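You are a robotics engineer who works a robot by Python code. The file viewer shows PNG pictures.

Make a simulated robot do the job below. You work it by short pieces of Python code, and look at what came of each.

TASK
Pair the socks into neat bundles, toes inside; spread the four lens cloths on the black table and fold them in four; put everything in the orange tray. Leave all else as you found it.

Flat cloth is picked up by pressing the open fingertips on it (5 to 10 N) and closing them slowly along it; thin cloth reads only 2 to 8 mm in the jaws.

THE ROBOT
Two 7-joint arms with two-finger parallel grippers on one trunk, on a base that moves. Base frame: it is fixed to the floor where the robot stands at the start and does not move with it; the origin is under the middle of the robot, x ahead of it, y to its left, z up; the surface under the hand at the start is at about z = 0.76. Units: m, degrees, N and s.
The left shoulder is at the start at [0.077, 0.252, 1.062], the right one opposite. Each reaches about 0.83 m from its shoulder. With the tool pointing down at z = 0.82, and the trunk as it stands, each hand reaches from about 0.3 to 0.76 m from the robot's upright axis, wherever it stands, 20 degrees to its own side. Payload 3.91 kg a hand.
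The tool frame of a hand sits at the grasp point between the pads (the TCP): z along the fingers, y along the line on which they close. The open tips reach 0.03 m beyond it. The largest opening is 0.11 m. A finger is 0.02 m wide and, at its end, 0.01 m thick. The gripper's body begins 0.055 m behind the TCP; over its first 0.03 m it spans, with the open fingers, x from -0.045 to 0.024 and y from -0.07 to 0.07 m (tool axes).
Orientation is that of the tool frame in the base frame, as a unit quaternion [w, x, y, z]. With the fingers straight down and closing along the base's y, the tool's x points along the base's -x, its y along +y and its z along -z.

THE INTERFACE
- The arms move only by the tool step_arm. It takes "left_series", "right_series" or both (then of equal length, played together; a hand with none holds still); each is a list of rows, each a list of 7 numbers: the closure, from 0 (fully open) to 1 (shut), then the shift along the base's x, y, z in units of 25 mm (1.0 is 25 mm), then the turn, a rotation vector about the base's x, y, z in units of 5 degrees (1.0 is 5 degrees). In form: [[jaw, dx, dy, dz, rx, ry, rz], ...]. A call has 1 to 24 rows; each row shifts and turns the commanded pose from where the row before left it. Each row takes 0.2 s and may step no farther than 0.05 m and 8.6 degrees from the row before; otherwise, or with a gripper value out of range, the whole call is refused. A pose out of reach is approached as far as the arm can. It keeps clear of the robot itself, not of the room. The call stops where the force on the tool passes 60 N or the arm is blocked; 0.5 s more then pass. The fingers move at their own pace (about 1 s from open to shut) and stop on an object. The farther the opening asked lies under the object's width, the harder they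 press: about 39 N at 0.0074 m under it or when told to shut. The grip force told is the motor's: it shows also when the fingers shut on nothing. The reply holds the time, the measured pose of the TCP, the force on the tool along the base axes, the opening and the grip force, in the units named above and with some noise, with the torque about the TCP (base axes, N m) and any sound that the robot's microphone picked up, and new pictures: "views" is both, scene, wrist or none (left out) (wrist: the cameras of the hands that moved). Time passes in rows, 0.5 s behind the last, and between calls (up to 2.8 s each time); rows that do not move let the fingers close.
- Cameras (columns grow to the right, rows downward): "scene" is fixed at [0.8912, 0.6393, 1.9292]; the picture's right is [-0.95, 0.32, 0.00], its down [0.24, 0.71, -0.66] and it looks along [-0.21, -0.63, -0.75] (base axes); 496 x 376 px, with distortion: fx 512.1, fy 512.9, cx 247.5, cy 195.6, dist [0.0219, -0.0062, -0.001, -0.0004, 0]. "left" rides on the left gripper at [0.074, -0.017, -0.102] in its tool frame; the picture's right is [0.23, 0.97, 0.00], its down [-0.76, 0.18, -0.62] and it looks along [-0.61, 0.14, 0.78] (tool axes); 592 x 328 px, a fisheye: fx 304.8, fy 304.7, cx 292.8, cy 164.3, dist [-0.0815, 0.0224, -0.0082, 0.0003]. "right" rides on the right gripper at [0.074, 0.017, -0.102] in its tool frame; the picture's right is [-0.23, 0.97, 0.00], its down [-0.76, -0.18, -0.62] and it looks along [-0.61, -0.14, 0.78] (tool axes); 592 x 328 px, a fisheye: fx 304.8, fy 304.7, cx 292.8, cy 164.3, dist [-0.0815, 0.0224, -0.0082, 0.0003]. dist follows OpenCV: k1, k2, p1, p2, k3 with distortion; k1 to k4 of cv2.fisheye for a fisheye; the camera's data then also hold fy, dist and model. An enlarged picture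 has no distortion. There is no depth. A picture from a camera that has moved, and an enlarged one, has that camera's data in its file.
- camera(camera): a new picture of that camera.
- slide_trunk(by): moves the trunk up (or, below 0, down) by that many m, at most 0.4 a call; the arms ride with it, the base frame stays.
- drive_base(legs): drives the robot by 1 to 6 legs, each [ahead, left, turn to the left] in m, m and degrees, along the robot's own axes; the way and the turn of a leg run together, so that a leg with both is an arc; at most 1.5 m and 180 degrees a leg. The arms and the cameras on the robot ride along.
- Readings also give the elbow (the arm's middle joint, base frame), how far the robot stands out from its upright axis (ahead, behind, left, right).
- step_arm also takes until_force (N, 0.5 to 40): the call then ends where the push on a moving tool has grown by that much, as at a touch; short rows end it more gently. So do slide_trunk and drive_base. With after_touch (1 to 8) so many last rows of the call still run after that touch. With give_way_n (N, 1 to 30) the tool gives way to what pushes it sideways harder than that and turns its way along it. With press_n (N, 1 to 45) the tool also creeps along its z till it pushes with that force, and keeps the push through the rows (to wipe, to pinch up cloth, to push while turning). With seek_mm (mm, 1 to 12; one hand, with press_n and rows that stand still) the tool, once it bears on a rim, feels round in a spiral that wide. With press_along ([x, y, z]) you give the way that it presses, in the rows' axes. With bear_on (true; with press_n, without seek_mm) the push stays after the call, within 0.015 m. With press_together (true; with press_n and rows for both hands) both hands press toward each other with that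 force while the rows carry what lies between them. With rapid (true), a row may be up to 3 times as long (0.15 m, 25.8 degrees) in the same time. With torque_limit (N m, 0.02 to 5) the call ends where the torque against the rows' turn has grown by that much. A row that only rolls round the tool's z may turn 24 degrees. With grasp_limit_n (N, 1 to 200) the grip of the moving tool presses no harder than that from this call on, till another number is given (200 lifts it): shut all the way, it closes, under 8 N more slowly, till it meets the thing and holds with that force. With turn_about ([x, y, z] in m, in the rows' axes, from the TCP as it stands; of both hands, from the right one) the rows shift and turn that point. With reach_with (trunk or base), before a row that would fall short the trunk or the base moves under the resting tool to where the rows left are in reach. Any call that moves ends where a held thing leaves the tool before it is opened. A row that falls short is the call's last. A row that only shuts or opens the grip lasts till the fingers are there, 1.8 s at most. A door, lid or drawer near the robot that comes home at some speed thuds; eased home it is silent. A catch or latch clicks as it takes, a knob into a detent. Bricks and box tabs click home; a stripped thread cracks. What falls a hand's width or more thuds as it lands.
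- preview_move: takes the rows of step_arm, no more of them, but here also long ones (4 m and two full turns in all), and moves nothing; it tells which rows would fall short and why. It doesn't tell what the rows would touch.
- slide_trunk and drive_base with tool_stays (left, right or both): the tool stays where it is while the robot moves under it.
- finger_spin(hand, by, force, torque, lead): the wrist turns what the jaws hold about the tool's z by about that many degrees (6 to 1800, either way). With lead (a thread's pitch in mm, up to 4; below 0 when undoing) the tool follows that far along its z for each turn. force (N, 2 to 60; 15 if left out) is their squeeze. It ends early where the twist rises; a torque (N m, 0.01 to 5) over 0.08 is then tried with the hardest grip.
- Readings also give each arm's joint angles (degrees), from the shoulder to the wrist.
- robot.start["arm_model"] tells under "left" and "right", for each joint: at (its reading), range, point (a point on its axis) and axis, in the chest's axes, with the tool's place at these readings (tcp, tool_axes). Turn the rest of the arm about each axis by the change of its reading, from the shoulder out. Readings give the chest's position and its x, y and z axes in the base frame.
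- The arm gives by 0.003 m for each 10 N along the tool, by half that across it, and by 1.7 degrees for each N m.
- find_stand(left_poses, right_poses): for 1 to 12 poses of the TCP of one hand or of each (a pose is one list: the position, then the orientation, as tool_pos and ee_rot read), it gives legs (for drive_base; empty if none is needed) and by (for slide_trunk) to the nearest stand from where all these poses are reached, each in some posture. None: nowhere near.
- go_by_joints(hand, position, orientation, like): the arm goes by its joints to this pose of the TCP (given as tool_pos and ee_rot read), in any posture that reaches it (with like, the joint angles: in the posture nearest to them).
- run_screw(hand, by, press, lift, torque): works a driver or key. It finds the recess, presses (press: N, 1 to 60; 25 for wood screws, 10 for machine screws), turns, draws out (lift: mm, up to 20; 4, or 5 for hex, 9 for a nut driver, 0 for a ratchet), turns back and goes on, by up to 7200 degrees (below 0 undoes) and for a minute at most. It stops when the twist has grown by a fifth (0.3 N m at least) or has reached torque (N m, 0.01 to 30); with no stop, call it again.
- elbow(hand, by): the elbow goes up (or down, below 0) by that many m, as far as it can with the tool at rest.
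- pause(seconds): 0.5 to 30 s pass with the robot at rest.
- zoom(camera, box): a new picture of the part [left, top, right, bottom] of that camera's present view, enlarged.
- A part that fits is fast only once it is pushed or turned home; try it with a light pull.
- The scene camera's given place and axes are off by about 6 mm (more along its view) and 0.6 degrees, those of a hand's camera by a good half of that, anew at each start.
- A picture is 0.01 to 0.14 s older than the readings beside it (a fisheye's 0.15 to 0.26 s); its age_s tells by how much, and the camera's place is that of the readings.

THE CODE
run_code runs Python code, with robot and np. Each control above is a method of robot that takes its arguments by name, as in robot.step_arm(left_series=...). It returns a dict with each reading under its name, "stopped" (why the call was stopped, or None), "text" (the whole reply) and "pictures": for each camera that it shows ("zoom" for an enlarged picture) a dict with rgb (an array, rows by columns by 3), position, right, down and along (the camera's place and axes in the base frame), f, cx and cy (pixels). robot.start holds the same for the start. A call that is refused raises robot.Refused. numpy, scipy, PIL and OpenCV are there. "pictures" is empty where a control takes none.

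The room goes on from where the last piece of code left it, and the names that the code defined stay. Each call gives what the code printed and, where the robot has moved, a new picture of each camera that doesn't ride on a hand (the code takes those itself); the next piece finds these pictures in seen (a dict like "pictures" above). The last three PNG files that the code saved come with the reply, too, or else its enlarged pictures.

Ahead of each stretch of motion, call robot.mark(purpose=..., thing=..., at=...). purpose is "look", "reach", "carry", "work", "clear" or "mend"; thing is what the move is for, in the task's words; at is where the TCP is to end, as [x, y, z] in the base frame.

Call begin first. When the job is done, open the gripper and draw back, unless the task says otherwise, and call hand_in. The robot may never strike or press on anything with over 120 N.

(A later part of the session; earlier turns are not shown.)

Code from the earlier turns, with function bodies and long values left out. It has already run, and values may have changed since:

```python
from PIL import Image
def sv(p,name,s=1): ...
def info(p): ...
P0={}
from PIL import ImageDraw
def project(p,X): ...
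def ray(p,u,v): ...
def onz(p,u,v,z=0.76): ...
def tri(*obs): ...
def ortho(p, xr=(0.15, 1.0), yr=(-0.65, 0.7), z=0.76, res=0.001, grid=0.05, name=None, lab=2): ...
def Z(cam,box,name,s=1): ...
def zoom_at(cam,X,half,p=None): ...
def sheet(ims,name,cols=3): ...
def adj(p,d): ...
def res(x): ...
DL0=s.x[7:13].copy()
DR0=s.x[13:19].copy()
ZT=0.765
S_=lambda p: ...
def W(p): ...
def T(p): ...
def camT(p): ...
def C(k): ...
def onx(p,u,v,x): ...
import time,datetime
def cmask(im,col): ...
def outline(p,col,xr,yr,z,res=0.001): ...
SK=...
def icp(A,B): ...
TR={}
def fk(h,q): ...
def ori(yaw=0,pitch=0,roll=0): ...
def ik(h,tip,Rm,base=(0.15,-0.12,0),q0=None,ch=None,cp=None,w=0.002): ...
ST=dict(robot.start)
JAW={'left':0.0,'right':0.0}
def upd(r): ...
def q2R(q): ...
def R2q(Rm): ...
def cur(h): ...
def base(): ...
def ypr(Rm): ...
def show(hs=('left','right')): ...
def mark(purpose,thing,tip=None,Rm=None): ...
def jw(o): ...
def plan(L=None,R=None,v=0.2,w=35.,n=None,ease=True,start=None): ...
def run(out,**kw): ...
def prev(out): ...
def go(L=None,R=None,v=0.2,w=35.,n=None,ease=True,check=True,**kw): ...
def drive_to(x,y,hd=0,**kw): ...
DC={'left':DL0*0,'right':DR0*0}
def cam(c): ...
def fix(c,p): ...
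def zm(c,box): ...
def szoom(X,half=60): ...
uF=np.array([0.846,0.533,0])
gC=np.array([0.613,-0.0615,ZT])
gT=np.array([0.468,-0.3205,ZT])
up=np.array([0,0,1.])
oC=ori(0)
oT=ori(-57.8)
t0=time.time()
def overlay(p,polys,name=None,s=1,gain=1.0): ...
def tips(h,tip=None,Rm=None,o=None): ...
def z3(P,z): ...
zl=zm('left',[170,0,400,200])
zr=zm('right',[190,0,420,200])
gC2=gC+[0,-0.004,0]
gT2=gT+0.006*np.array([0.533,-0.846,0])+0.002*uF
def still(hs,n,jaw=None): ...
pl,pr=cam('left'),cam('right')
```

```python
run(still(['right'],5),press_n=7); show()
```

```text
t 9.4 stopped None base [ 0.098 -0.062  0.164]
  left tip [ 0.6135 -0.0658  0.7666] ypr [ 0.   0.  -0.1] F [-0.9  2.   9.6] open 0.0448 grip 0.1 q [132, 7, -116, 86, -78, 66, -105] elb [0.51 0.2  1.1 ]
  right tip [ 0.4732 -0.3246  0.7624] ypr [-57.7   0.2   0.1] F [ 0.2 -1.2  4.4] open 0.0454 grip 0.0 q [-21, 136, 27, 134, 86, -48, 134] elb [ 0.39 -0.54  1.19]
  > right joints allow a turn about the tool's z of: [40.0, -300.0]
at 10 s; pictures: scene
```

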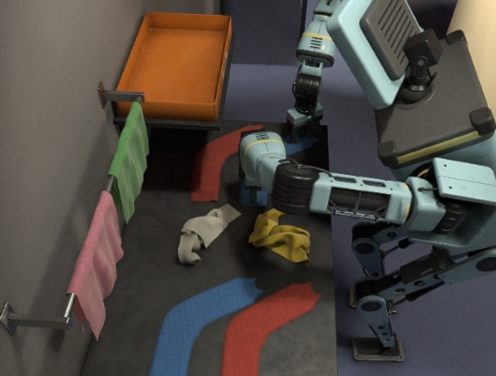

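```python
def pinch_rows(h,shift=(0,0,0),step=0.006,pre=2,post=2,n=None):
    o0=(1-JAW[h])*0.11; n=n or max(2,int(round((o0-0.009)/step))); rows=[[JAW[h],0,0,0,0,0,0]]*pre
    d=W(shift)/n/0.025
    for o in np.linspace(o0,0.009,n+1)[1:]: rows.append([jw(o),*d,0,0,0])
    rows+=[[1,0,0,0,0,0,0]]*post
    return np.array(rows,float)
mark('work','blue sock',gC2+[0,-0.018,0],oC)
run({'left':pinch_rows('left',(0,-0.018,0)),'right':pinch_rows('right',0.018*uF)},press_n=7); show()
def hands(name='hands',g=1.4,hs=('left','right'),wide=True):
    ims=[overlay(zm(h,[170,0,400,200] if h=='left' else [190,0,420,200]),[],gain=g) for h in hs]
    if wide:
        w=[overlay(cam(h),[],gain=g) for h in hs]
        S=Image.new('RGB',(592*len(hs),592+328))
        for i in range(len(hs)): S.paste(ims[i],(592*i,0)); S.paste(w[i],(592*i,592))
        S.save(name+'.png')
    else: sheet(ims,name,2)
hands()
```

```text
t 11.9 stopped None base [ 0.098 -0.062  0.164]
  left tip [ 0.6139 -0.0832  0.7665] ypr [ 0.2  0.2 -0.2] F [-0.4  0.1  5.6] open 0.0032 grip 30.6 q [131, 4, -115, 83, -78, 67, -105] elb [0.51 0.19 1.1 ]
  right tip [ 0.4883 -0.3145  0.7626] ypr [-57.8   0.3  -0. ] F [-0.9 -0.9  7.4] open 0.0032 grip 31.4 q [-22, 138, 30, 131, 88, -48, 134] elb [ 0.4  -0.53  1.19]
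  > left joints allow a turn about the tool's z of: [60.0, -250.0]
  > right joints allow a turn about the tool's z of: [40.0, -300.0]
at 12 s; pictures: scene, hands.png
```

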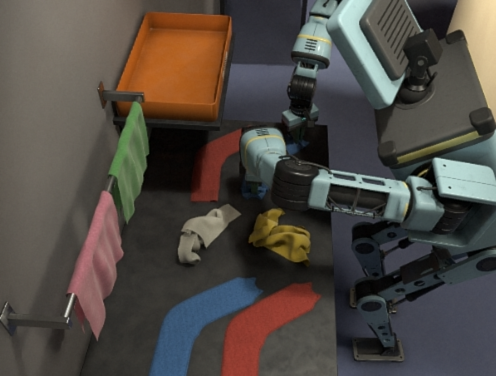

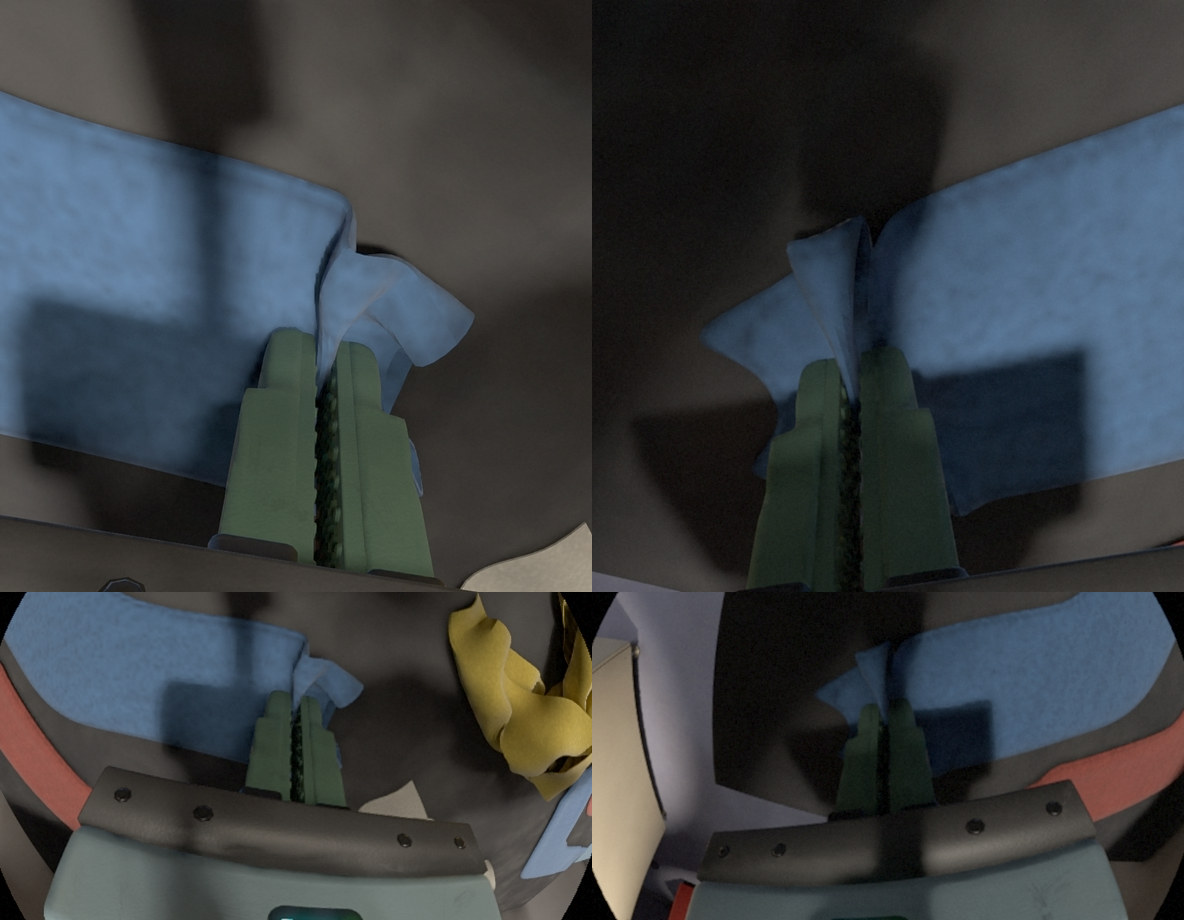

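```python
hL,hR=cur('left')[0].copy(),cur('right')[0].copy(); print(hL,hR,np.linalg.norm(hL-hR))
ZL,ZR=0.7665,0.7625
mark('carry','blue sock',(0.775,0.50,0.78))
go(L=[(hL+[0,0,0.06],),(hL+[-0.01,0.03,0.19],)],R=[(hR+[0,0,0.06],),(hR+[-0.01,0.03,0.19],)],v=0.15); show()
hands()
sv(szoom((0.56,-0.17,0.88),90),'z1',2)
```

```text
[ 0.6139 -0.0832  0.7665] [ 0.4883 -0.3145  0.7626] 0.2632756417912211
t 14.2 stopped None base [ 0.098 -0.062  0.164]
  left tip [ 0.6035 -0.0534  0.9541] ypr [ 0.   0.2 -0.2] F [-0.  -0.2 -0.5] open 0.0032 grip 30.5 q [148, 12, -104, 88, -65, 83, -108] elb [0.48 0.23 1.2 ]
  right tip [ 0.4789 -0.2847  0.9507] ypr [-57.7  -0.1  -0.1] F [-0.1 -0.  -0.1] open 0.0032 grip 31.6 q [-1, 134, 47, 131, 121, -71, 122] elb [ 0.33 -0.54  1.26]
  > left joints allow a turn about the tool's z of: [70.0, -300.0]
  > right joints allow a turn about the tool's z of: [60.0, -300.0]
at 14 s; pictures: scene, hands.png, z1.png
```

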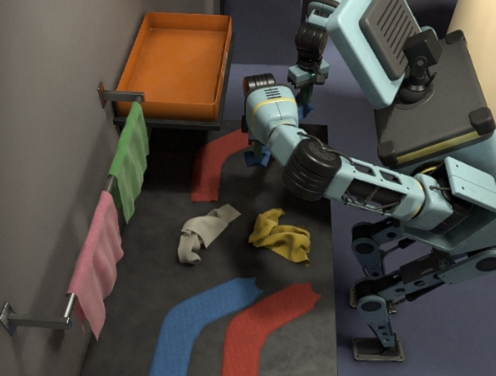

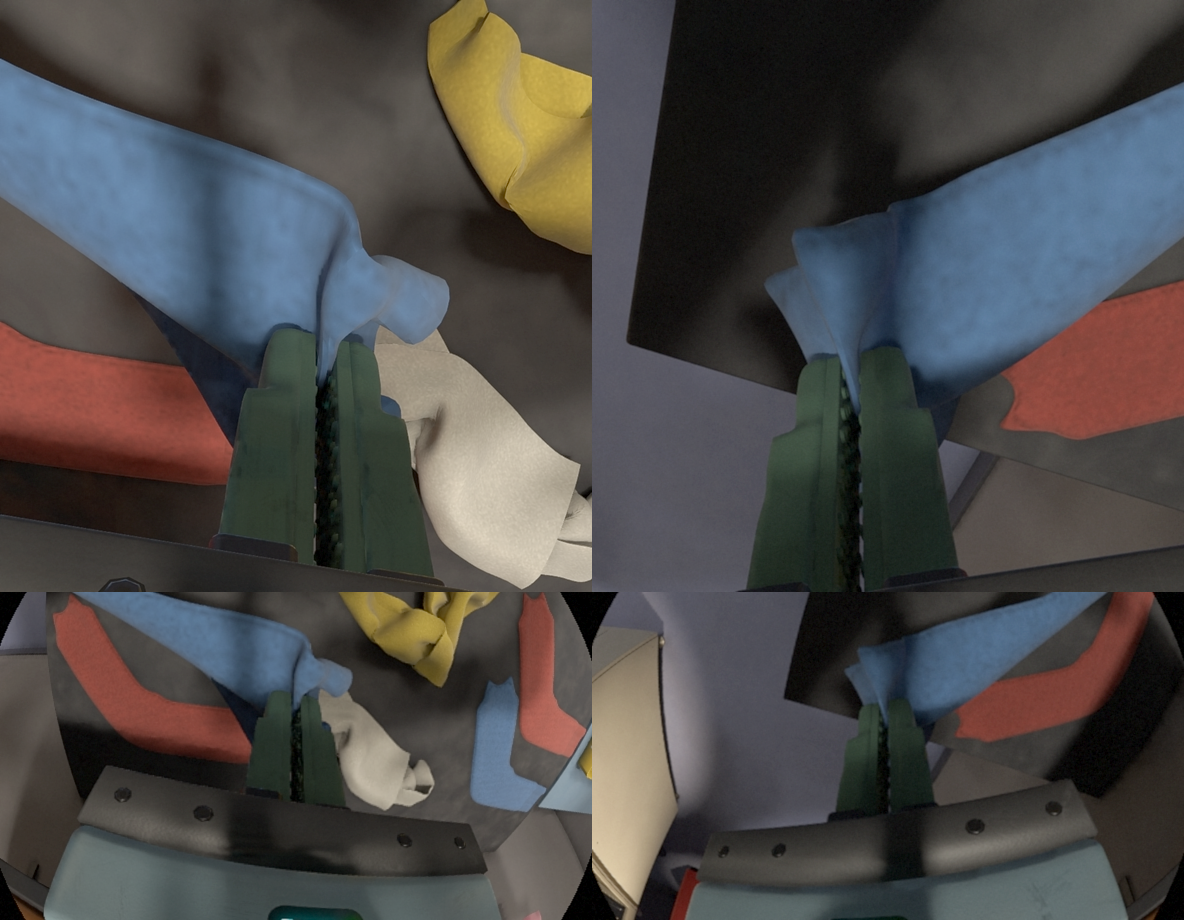

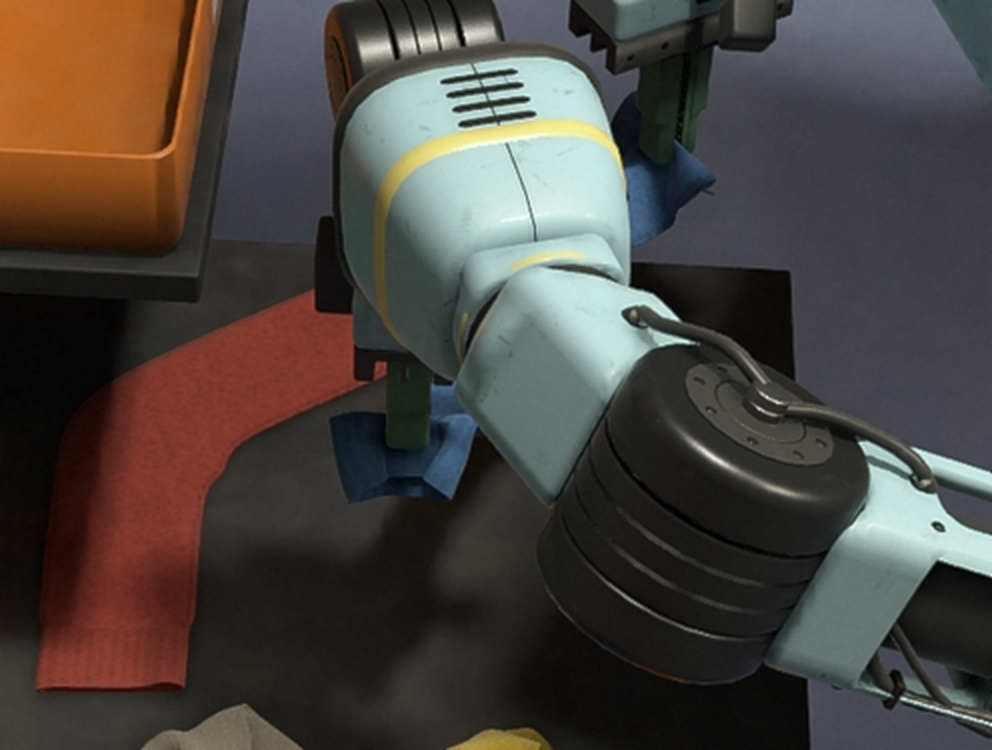

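```python
wl=zm('left',[40,0,380,200]); wr=zm('right',[210,0,560,200])
sheet([overlay(wl,[],s=1.4,gain=1.4),overlay(wr,[],s=1.4,gain=1.4)],'ov',2)
```

```text
at 14 s; pictures: ov.png
```

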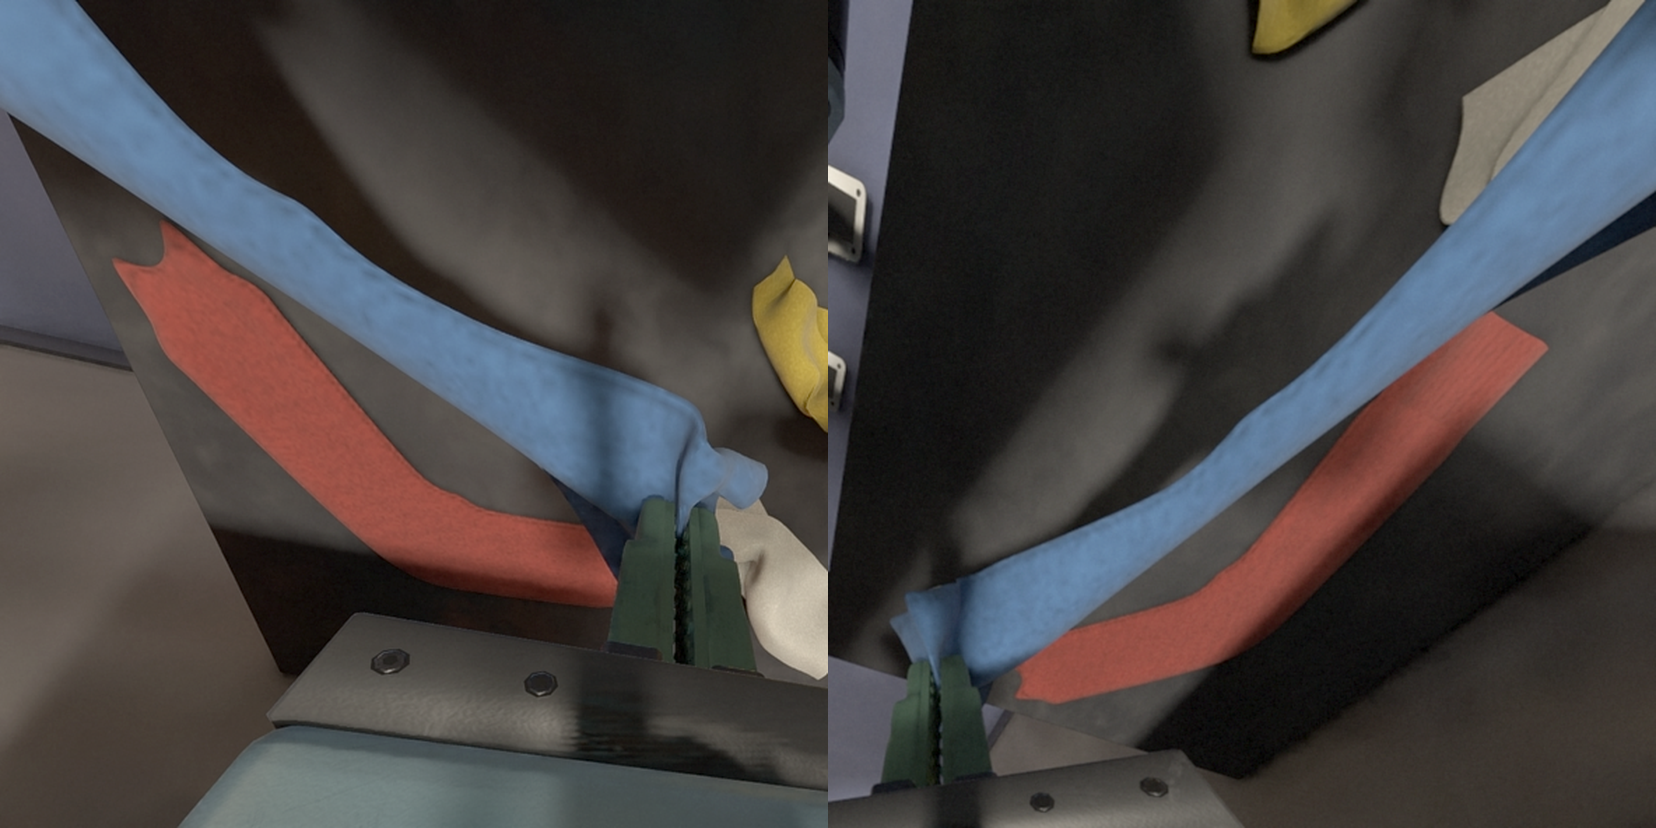

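```python
drive_to(0.15,0.27); show()
pl,pr=cam('left'),cam('right')
sheet([overlay(pl,[(z3(SK['bL'],0.767),'yellow')],s=1.5,gain=1.3),overlay(pr,[(z3(SK['bL'],0.767),'yellow')],s=1.5,gain=1.3)],'ov',2)
sv(szoom((0.60,0.17,0.88),100),'z1',2)
```

```text
t 18.0 stopped None base [ 0.155  0.259 -0.136]
  left tip [0.6564 0.2724 0.9536] ypr [ 0.1  0.2 -0.2] F [ 0.1 -0.1 -0.2] open 0.0032 grip 30.4 q [148, 12, -104, 88, -65, 83, -108] elb [0.53 0.56 1.2 ]
  right tip [0.5318 0.0411 0.9499] ypr [-57.7  -0.1  -0.1] F [-0.1  0.1  0. ] open 0.0032 grip 31.5 q [-1, 134, 47, 131, 121, -71, 122] elb [ 0.38 -0.21  1.26]
at 18 s; pictures: scene, ov.png, z1.png
```

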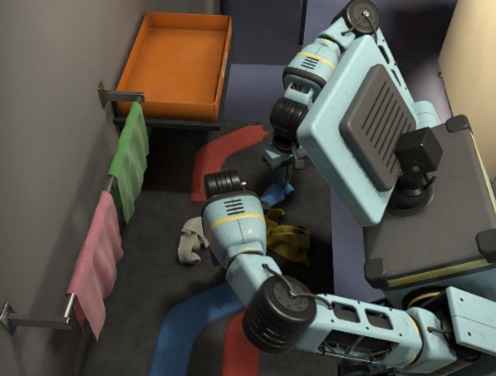

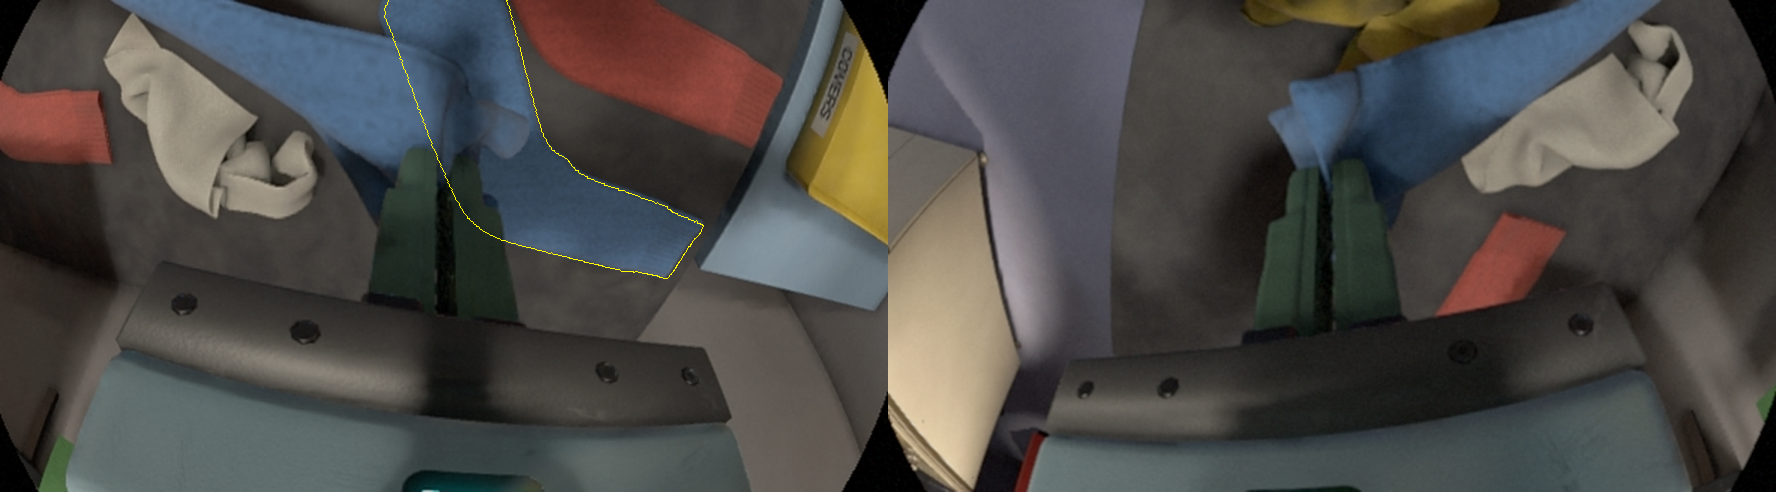

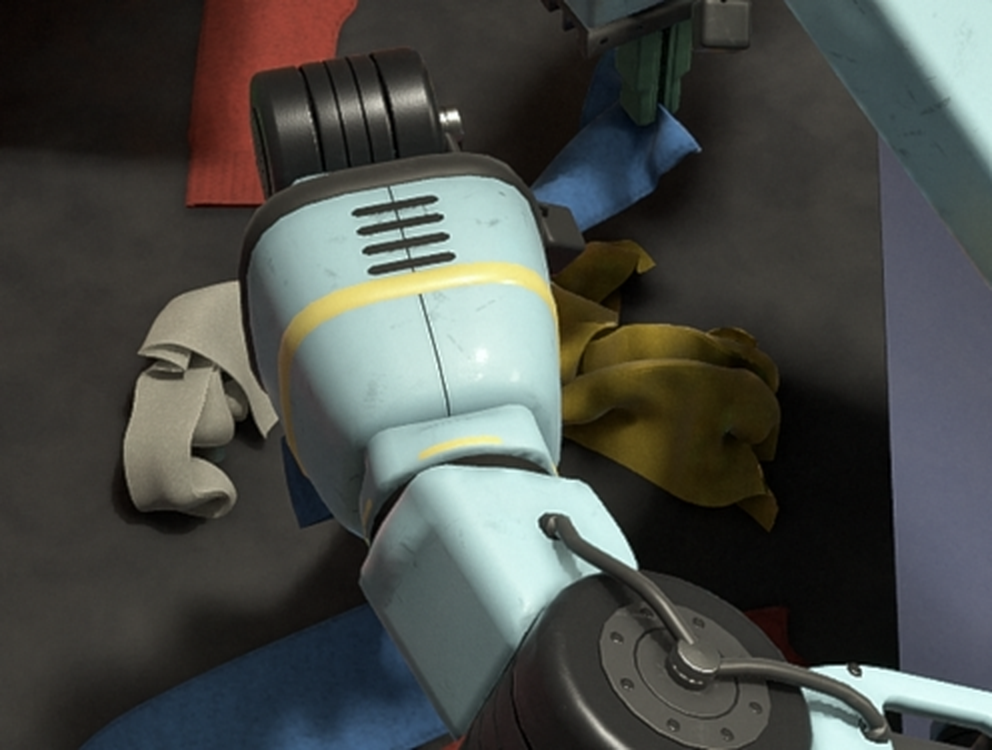

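```python
def mapS(k,p): 
    R_,t_,_=TR[k]; return np.r_[R_@np.asarray(p)[:2]+t_,0]
fL=mapS('bL',(0.613,-0.0832)); fR=mapS('bL',(0.4855,-0.3105)); print(fL,fR,np.linalg.norm(fL-fR))
ch=(fR-fL)/np.linalg.norm(fR-fL); nn=np.array([-ch[1],ch[0],0]); print(nn)
fL[2]=ZL+0.004; fR[2]=ZR+0.004
oL=ori(-1.4,18); oR=ori(-59.2)
go(L=[(fL+nn*0.05+up*0.112,oL)],R=[(fR+nn*0.05+up*0.112,oR)],v=0.15); show()
wl=zm('left',[40,0,420,200]); wr=zm('right',[170,0,560,200])
sheet([overlay(wl,[(z3(SK['bL'],0.767),'yellow')],s=1.4,gain=1.4),overlay(wr,[(z3(SK['bL'],0.767),'yellow')],s=1.4,gain=1.4)],'ov',2)
sv(szoom((0.72,0.33,0.82),90),'z1',2)
```

```text
[0.7744 0.4984 0.    ] [0.6414 0.2743 0.    ] 0.2606176126051346
[ 0.86   -0.5102  0.    ]
Traceback (most recent call last):
  File "code22", line 8, in <module>
    go(L=[(fL+nn*0.05+up*0.112,oL)],R=[(fR+nn*0.05+up*0.112,oR)],v=0.15); show()
    ~~^^^^^^^^^^^^^^^^^^^^^^^^^^^^^^^^^^^^^^^^^^^^^^^^^^^^^^^^^^^^^^^^^^
  File "code13", line 82, in go
    if t.strip()!='every row is in reach': raise RuntimeError('preview: '+t)
                                           ^^^^^^^^^^^^^^^^^^^^^^^^^^^^^^^^^
RuntimeError: preview: right hand would fall short: row 6, 7, 8, 9, 10, 11 (row 6: joint 2 at its end (1 is at the shoulder); short by 0.01 m and 0.0 degrees; the last pose is in reach with the trunk moved by 0.15 m; with reach_with the robot looks for a place from which the rows are in reach)
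at 18 s; pictures: scene
```

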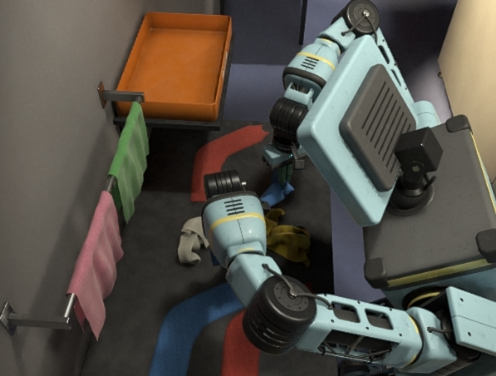

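```python
print(ST['chest position'],ST['chest axes'])
for b in [(0.18,0.32,18),(0.17,0.31,22),(0.19,0.31,24)]:
    print(b)
    for h,tip,o in [('left',fL+nn*0.05+up*0.1,oL),('left',fL,ori(-1.4,8)),('right',fR+nn*0.05+up*0.1,oR),('right',fR,oR),('right',fR-0.02*uF,oR)]:
        q,e,P=ik(h,tip,o,base=b,q0=ST[h+'_joint angles'],w=0.02);print('  ',h,q.round(),round(e,4),'elbow',P[3].round(2))
```

```text
[0.3021, 0.1546, 1.0725] [[0.775, -0.3379, -0.5341], [0.3996, 0.9167, -0.0002], [0.4897, -0.2132, 0.8454]]
(0.18, 0.32, 18)
   left [ 126.   -0.  -93.   60.  -97.   76. -138.] 0.0003 elbow [0.5  0.66 1.08]
   left [ 118.    3.  -96.   62.  -96.   76. -139.] 0.0003 elbow [0.49 0.68 1.03]
   right [-28. 134.  58. 118. 104. -73. 141.] 0.0004 elbow [ 0.61 -0.04  1.17]
   right [-43. 138.  58. 122.  88. -66. 155.] 0.0006 elbow [ 0.64 -0.01  1.11]
   right [-42. 137.  57. 126.  86. -65. 158.] 0.0006 elbow [ 0.64 -0.02  1.12]
(0.17, 0.31, 22)
   left [ 125.   -9.  -92.   47.  -96.   75. -146.] 0.0006 elbow [0.48 0.62 1.08]
   left [ 117.   -5.  -95.   50.  -96.   76. -147.] 0.0005 elbow [0.47 0.64 1.03]
   right [-25. 130.  54. 119. 104. -72. 141.] 0.0003 elbow [ 0.62 -0.04  1.18]
   right [-41. 135.  55. 123.  88. -64. 156.] 0.0006 elbow [ 0.65 -0.    1.12]
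   right [-40. 134.  54. 127.  86. -64. 159.] 0.0006 elbow [ 0.64 -0.01  1.12]
(0.19, 0.31, 24)
   left [ 125.   -8.  -92.   53.  -97.   75. -143.] 0.0005 elbow [0.49 0.63 1.08]
   left [ 117.   -4.  -96.   55.  -96.   76. -144.] 0.0004 elbow [0.48 0.65 1.03]
   right [-20. 128.  50. 125. 104. -71. 145.] 0.0004 elbow [ 0.64 -0.04  1.18]
   right [-39. 133.  53. 129.  85. -64. 162.] 0.0007 elbow [ 0.67 -0.    1.12]
   right [-39. 131.  52. 133.  83. -64. 164.] 0.0008 elbow [ 0.67 -0.01  1.12]
at 18 s; pictures: none, as the robot has not moved
```

```python
wl=zm('left',[100,0,590,200]); wr=zm('right',[20,0,560,200])
bx,by,_=base()
def box(y,z): return np.array([[bx-0.3,y,z],[bx-0.1,y,z],[bx+0.1,y,z],[bx+0.25,y,z]])
pp=[(box(by+0.2,0.75),'red'),(box(0.6,0.76),'yellow'),(box(by-0.2,0.75),'red')]
sheet([overlay(wl,pp,s=1.4,gain=1.4),overlay(wr,pp,s=1.4,gain=1.4)],'ov',2)
p=camT(S_(P0['scene']))
def rb(P): # robot frame at the start -> table frame
    return T(np.array(P))
overlay(camT(S_(P0['scene'])),[(rb([[-0.3,y,z],[0.1,y,z]]),c) for y,z,c in[(0.2,0.75,'red'),(0.25,0.75,'yellow'),(0.15,0.42,'white'),(0.1,0.02,'cyan')]],'z1',s=2)
print(ST['stands out'])
```

```text
[0.55, 0.31, 0.36, 0.56]
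at 18 s; pictures: ov.png, z1.png
```

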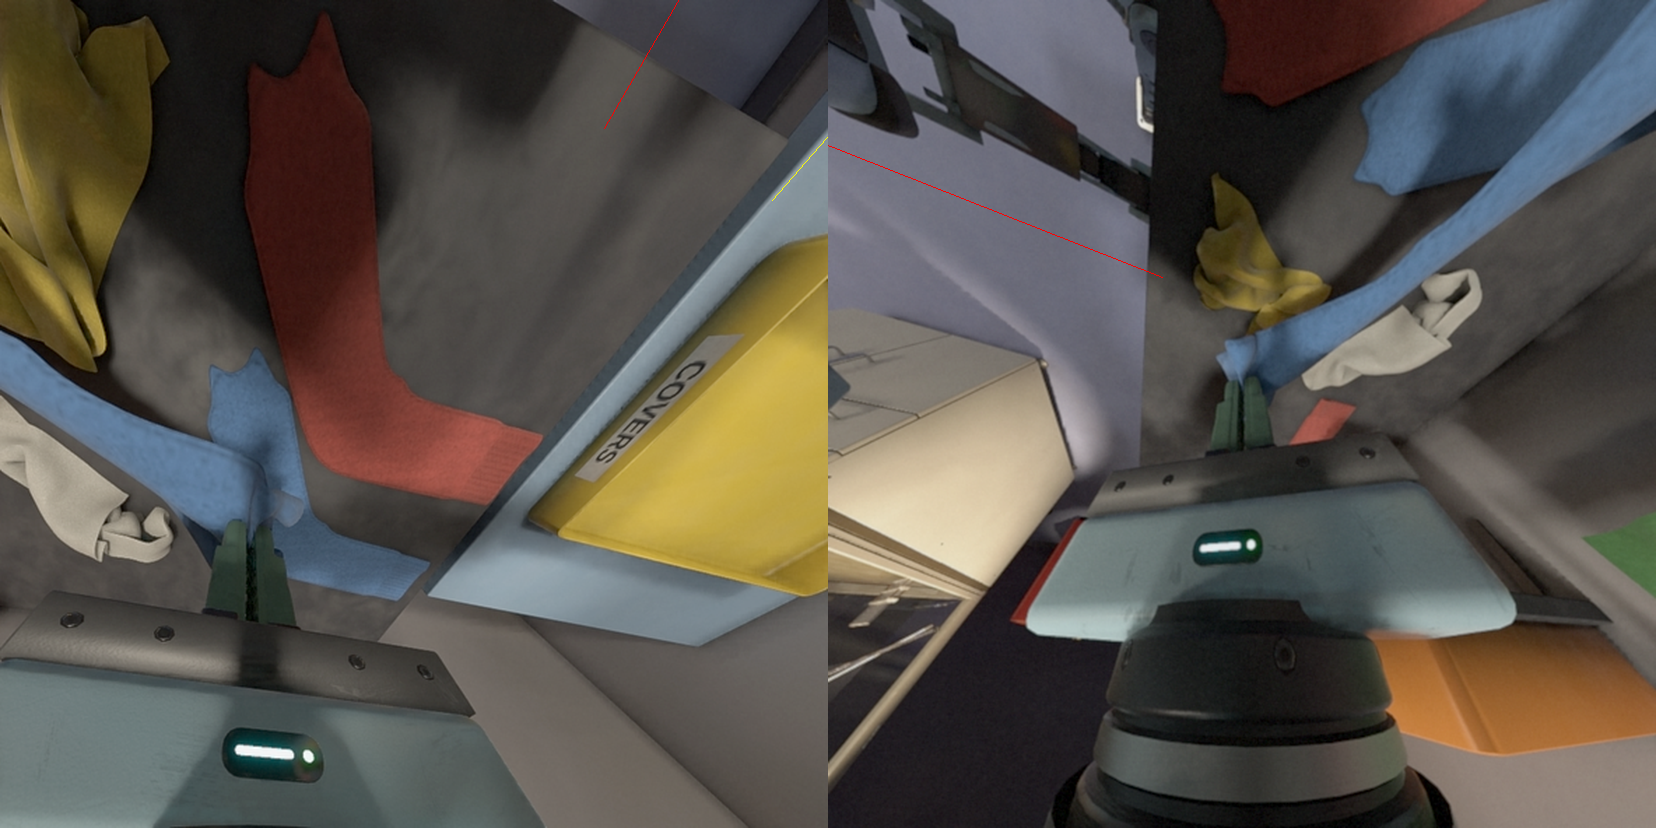

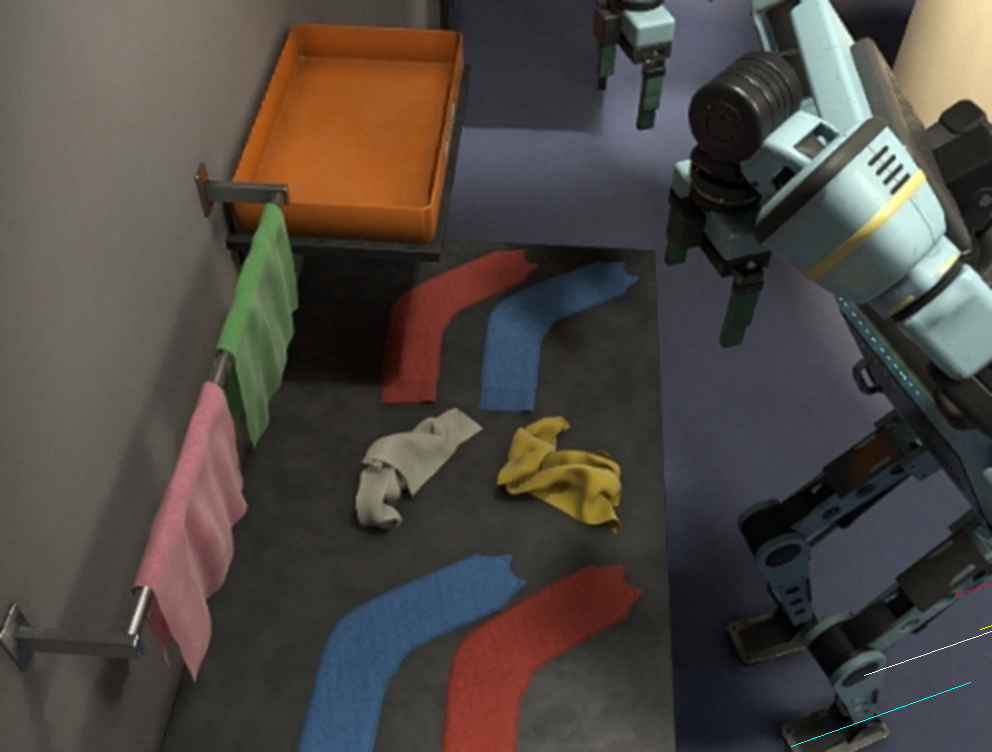

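```python
oL=ori(-1.4,22)
for b in [(0.13,0.35,13),(0.14,0.35,10),(0.13,0.34,14)]:
    print(b)
    for h,tip,o in [('left',fL+nn*0.05+up*0.1,oL),('left',fL,ori(-1.4,10)),('right',fR+nn*0.05+up*0.1,oR),('right',fR,oR),('right',fR-0.02*uF,oR)]:
        q,e,P=ik(h,tip,o,base=b,q0=ST[h+'_joint angles'],w=0.02);print('  ',h,q.round(),round(e,4),'elbow',P[3].round(2))
```

```text
(0.13, 0.35, 13)
   left [ 125.   -2.  -93.   51. -100.   72. -139.] 0.0004 elbow [0.48 0.65 1.08]
   left [ 117.    1.  -95.   51.  -97.   74. -142.] 0.0004 elbow [0.48 0.66 1.03]
   right [-34. 138.  62. 104. 105. -75. 128.] 0.0004 elbow [ 0.55 -0.02  1.16]
   right [-45. 141.  60. 110.  92. -66. 141.] 0.0005 elbow [0.57 0.   1.11]
   right [-44. 139.  58. 115.  91. -66. 143.] 0.0005 elbow [ 0.56 -0.01  1.11]
(0.14, 0.35, 10)
   left [ 126.    6.  -94.   62. -101.   73. -133.] 0.0002 elbow [0.5  0.67 1.08]
   left [ 117.    8.  -96.   62.  -98.   74. -136.] 0.0002 elbow [0.5  0.69 1.03]
   right [-36. 142.  66. 103. 104. -76. 128.] 0.0005 elbow [ 0.55 -0.02  1.15]
   right [-47. 145.  63. 109.  92. -68. 141.] 0.0006 elbow [ 0.57 -0.    1.1 ]
   right [-46. 143.  62. 114.  90. -67. 143.] 0.0005 elbow [ 0.56 -0.01  1.11]
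(0.13, 0.34, 14)
   left [ 125.   -2.  -93.   50. -100.   72. -141.] 0.0004 elbow [0.48 0.64 1.08]
   left [ 117.   -0.  -95.   50.  -97.   74. -144.] 0.0004 elbow [0.47 0.65 1.03]
   right [-34. 138.  62. 104. 105. -75. 129.] 0.0004 elbow [ 0.56 -0.02  1.16]
   right [-45. 141.  60. 110.  92. -66. 142.] 0.0005 elbow [ 0.58 -0.    1.11]
   right [-44. 139.  59. 115.  91. -66. 144.] 0.0005 elbow [ 0.57 -0.01  1.11]
at 18 s; pictures: none, as the robot has not moved
```

```python
drive_to(0.13,0.35,13); show()
go(L=[(fL+nn*0.05+up*0.112,oL)],R=[(fR+nn*0.05+up*0.112,oR)],v=0.15); show()
wl=zm('left',[40,0,420,200]); wr=zm('right',[170,0,560,200])
sheet([overlay(wl,[(z3(SK['bL'],0.767),'yellow')],s=1.4,gain=1.4),overlay(wr,[(z3(SK['bL'],0.767),'yellow')],s=1.4,gain=1.4)],'ov',2)
sv(szoom((0.72,0.33,0.82),90),'z1',2)
```

```text
t 19.9 stopped None base [ 0.13   0.354 13.164]
  left tip [0.6154 0.4794 0.9537] ypr [13.4  0.1 -0.3] F [-0.1 -0.1 -0.2] open 0.0032 grip 30.7 q [148, 12, -104, 88, -65, 83, -108] elb [0.43 0.73 1.2 ]
  right tip [0.5472 0.2259 0.9502] ypr [-44.6  -0.1  -0.1] F [-0.3 -0.1 -0.2] open 0.0032 grip 32.0 q [-1, 134, 47, 131, 121, -71, 122] elb [ 0.46 -0.06  1.26]
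t 22.5 stopped None base [ 0.129  0.354 13.264]
  left tip [0.8178 0.4726 0.8822] ypr [-1.4 21.8 -0. ] F [0.4 0.6 1.4] open 0.0032 grip 30.5 q [133, -4, -108, 49, -84, 66, -140] elb [0.48 0.64 1.11]
  right tip [0.6846 0.2493 0.8781] ypr [-58.9  -0.1   0.1] F [-0.2  0.  -0.3] open 0.0032 grip 31.1 q [-25, 140, 53, 104, 111, -70, 125] elb [ 0.54 -0.01  1.19]
  > left joints allow a turn about the tool's z of: [30.0, -310.0]
  > right joints allow a turn about the tool's z of: [50.0, -300.0]
at 23 s; pictures: scene, ov.png, z1.png
```

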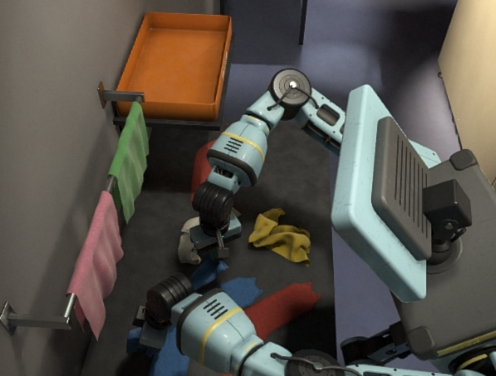

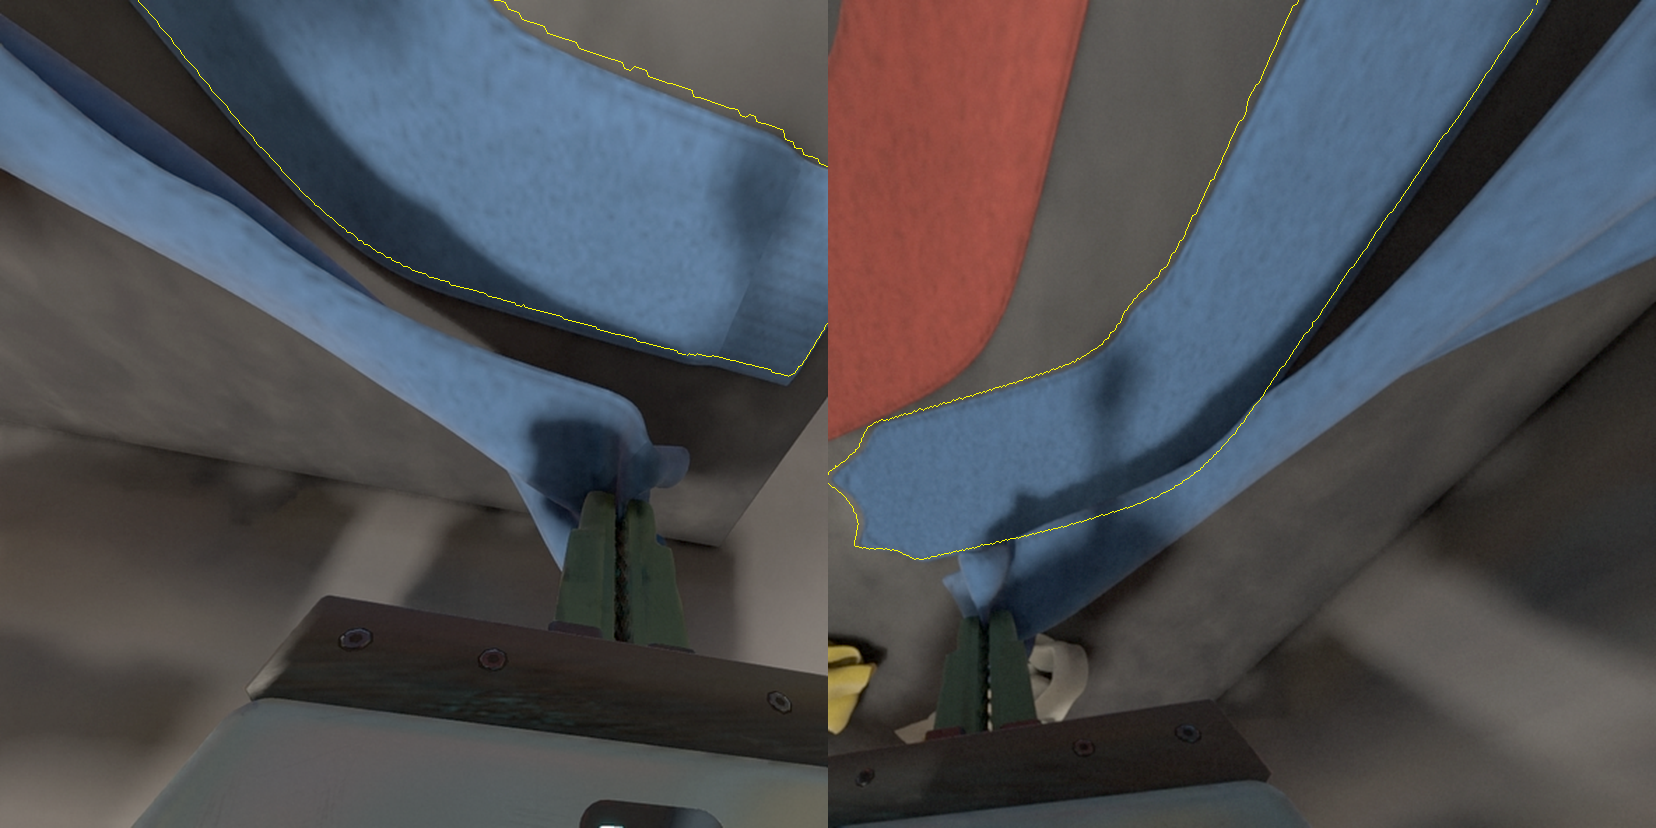

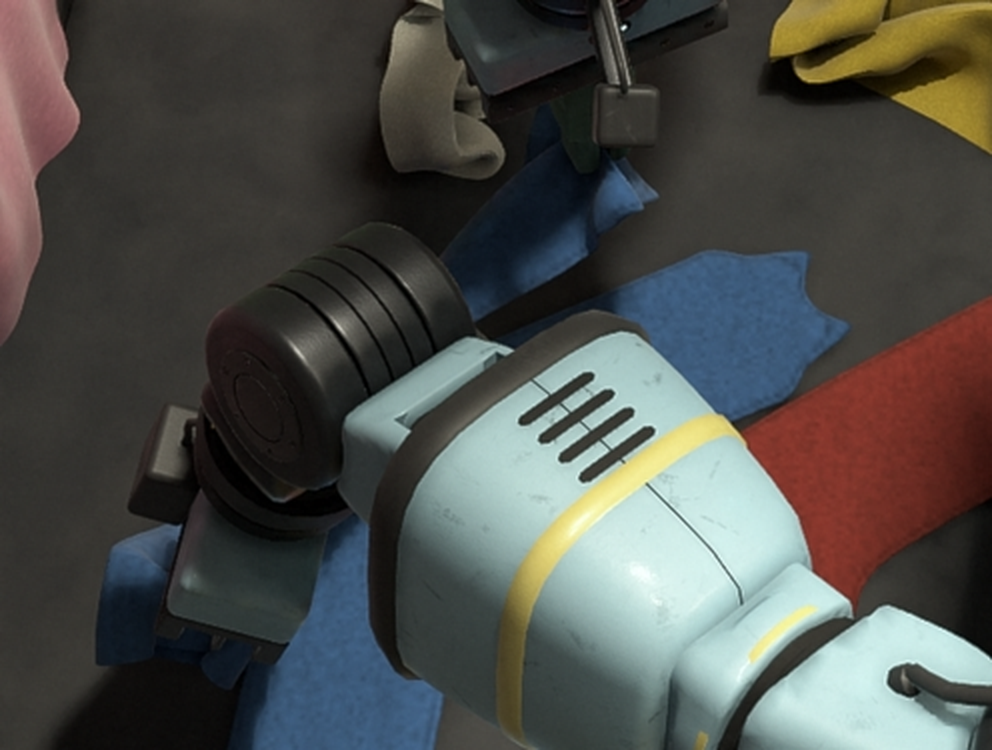

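```python
a0=cur('left')[0]; 
def chordco(X): d=X-a0; return np.array([d@ch,d@nn,d[2]]).round(3)
for nm,u,v in [('heel low',270,215),('heel low2',150,125),('inner edge',220,200),('ridge',200,280)]:
    print(nm,[chordco(onz(wl,u/1.4,v/1.4,z)).tolist() for z in(0.88,0.86,0.83,0.80,0.78)])
print('target heel',chordco(np.r_[mapS('bL',(0.645,-0.24))[:2],0.767]))
```

```text
heel low [[0.109, -0.018, -0.002], [0.117, -0.002, -0.022], [0.128, 0.021, -0.052], [0.139, 0.045, -0.082], [0.147, 0.06, -0.102]]
heel low2 [[0.127, -0.019, -0.002], [0.138, -0.003, -0.022], [0.154, 0.02, -0.052], [0.171, 0.044, -0.082], [0.182, 0.059, -0.102]]
inner edge [[0.117, -0.014, -0.002], [0.126, 0.003, -0.022], [0.14, 0.027, -0.052], [0.153, 0.052, -0.082], [0.162, 0.069, -0.102]]
ridge [[0.121, 0.008, -0.002], [0.131, 0.029, -0.022], [0.145, 0.061, -0.052], [0.16, 0.093, -0.082], [0.17, 0.114, -0.102]]
target heel [ 0.121  0.054 -0.115]
at 23 s; pictures: none, as the robot has not moved
```

```python
pts=[(0.049,0.088),(0.031,0.058),(0.012,0.028),(0.0,0.007)]
go(L=[(fL+nn*a+up*h,ori(-1.4,p)) for (a,h),p in zip(pts,(20,16,11,8))],R=[(fR+nn*a+up*h,oR) for a,h in pts],v=0.07); show()
wl=zm('left',[40,0,420,200]); wr=zm('right',[170,0,560,200])
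sheet([overlay(wl,[(z3(SK['bL'],0.767),'yellow')],s=1.4,gain=1.4),overlay(wr,[(z3(SK['bL'],0.767),'yellow')],s=1.4,gain=1.4)],'ov',2)
sv(szoom((0.72,0.33,0.80),90),'z1',2)
```

```text
t 25.3 stopped None base [ 0.129  0.354 13.264]
  left tip [0.7743 0.4995 0.778 ] ypr [-1.4  8.1 -0.1] F [ 0.2 -0.   0.8] open 0.0032 grip 31.0 q [123, -3, -109, 46, -81, 70, -146] elb [0.48 0.65 1.06]
  right tip [0.6418 0.2741 0.7741] ypr [-59.5  -0.    0. ] F [ 0.1 -0.9 -0.1] open 0.0032 grip 31.2 q [-40, 142, 55, 111, 95, -63, 140] elb [0.57 0.01 1.13]
  > left joints allow a turn about the tool's z of: [20.0, -320.0]
  > right joints allow a turn about the tool's z of: [30.0, -310.0]
at 25 s; pictures: scene, ov.png, z1.png
```

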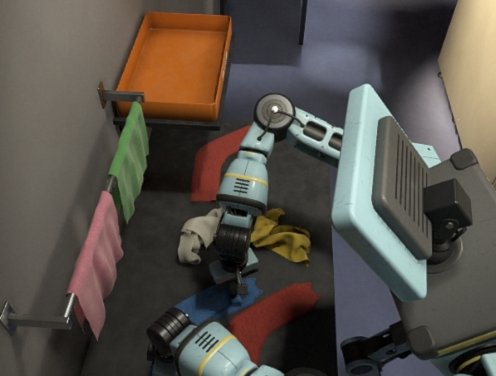

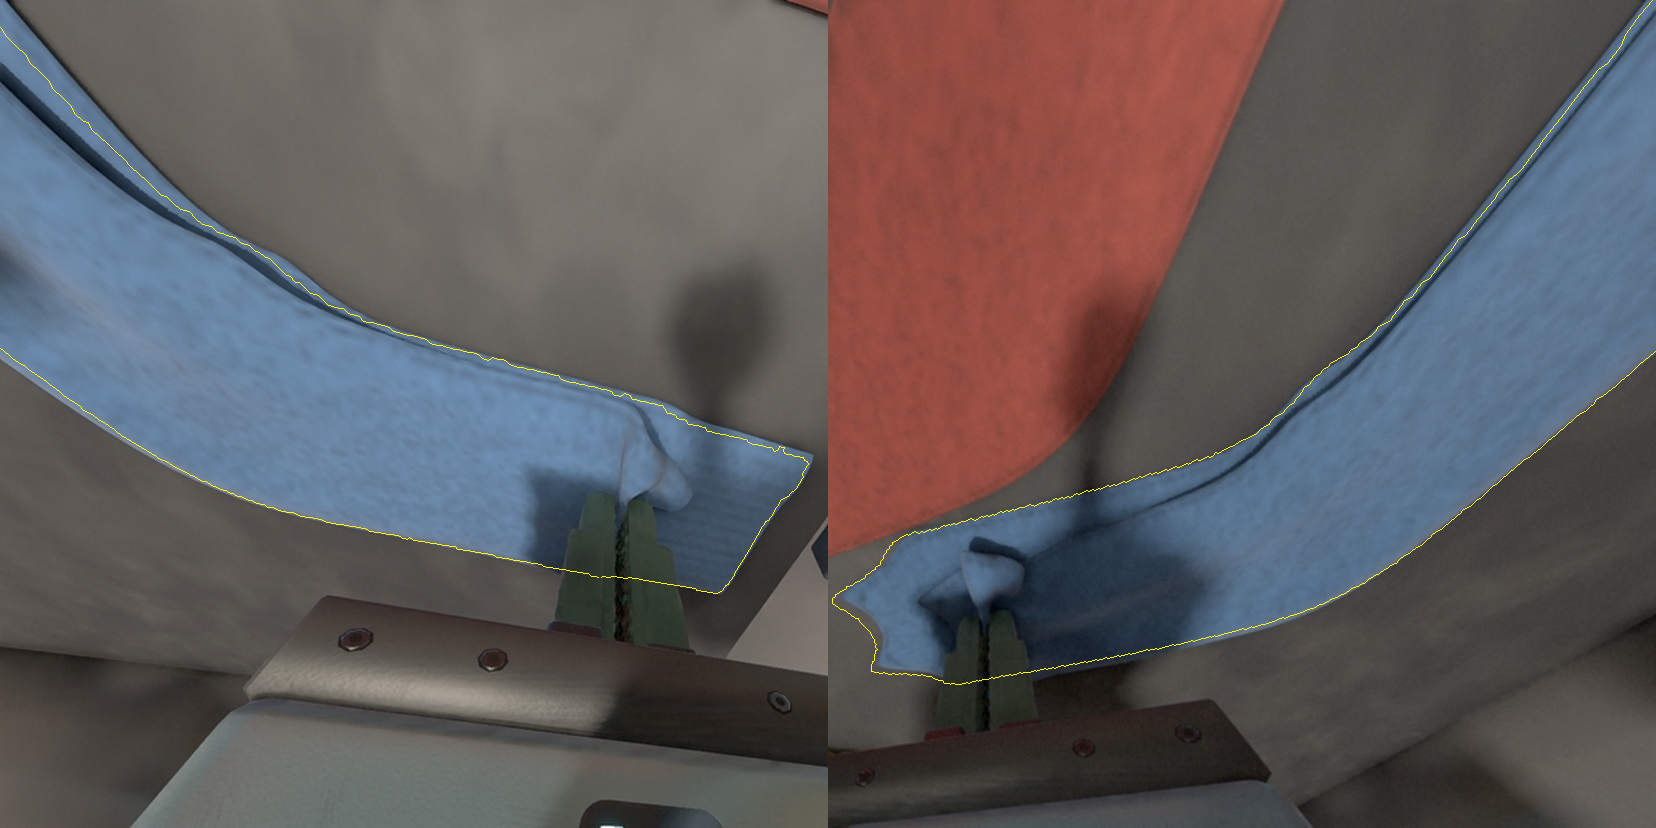

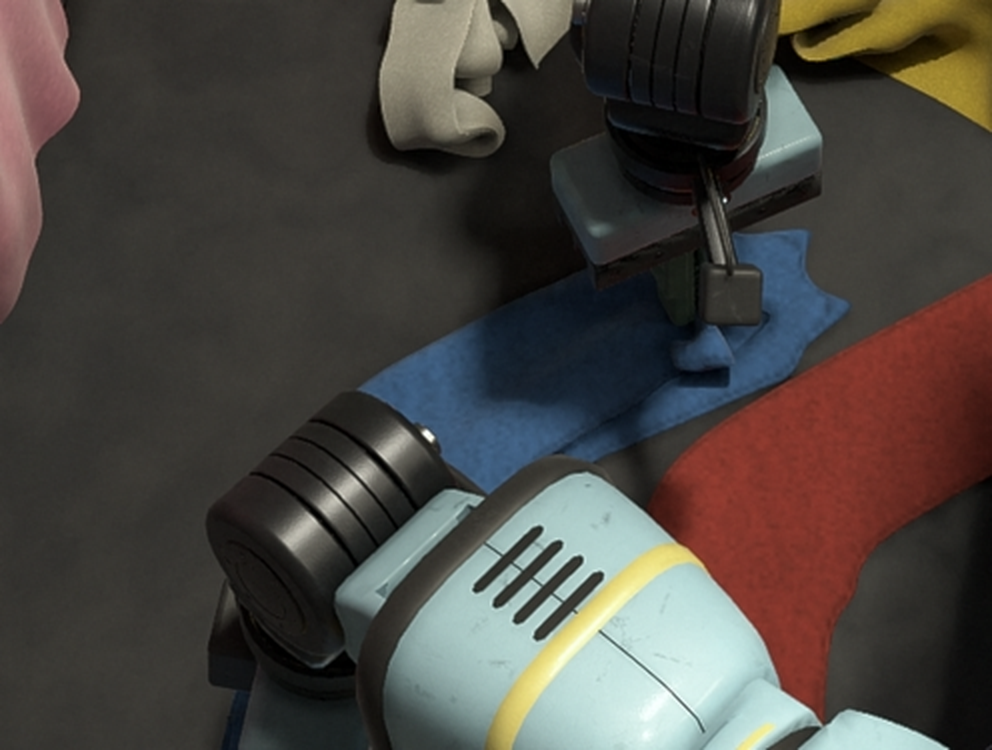

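```python
def orth(p,xr,yr,z,res=0.0005,gain=1.3,grid=0.02,polys=(),lab=1):
    q=dict(p); q['rgb']=(255*(p['rgb']/255.)**(1/gain)).astype(np.uint8)
    ortho(q,xr=xr,yr=yr,z=z,res=res,grid=grid,name='/tmp/_o',lab=lab); I=Image.open('/tmp/_o.png').copy(); D=ImageDraw.Draw(I)
    for P,col in polys:
        P=np.atleast_2d(P); uv=[((yr[1]-a[1])/res,(xr[1]-a[0])/res) for a in P]
        if len(uv)==1: D.ellipse([uv[0][0]-4,uv[0][1]-4,uv[0][0]+4,uv[0][1]+4],outline=col)
        else: D.line(uv,fill=col)
    return I
pp=[(t,'red') for t in tips('right')+tips('left')]
sheet([orth(wr,(0.54,0.86),(0.2,0.58),0.769,polys=pp),orth(wl,(0.54,0.86),(0.2,0.58),0.769,polys=pp)],'ov',2)
```

```text
at 25 s; pictures: _o.png, ov.png
```

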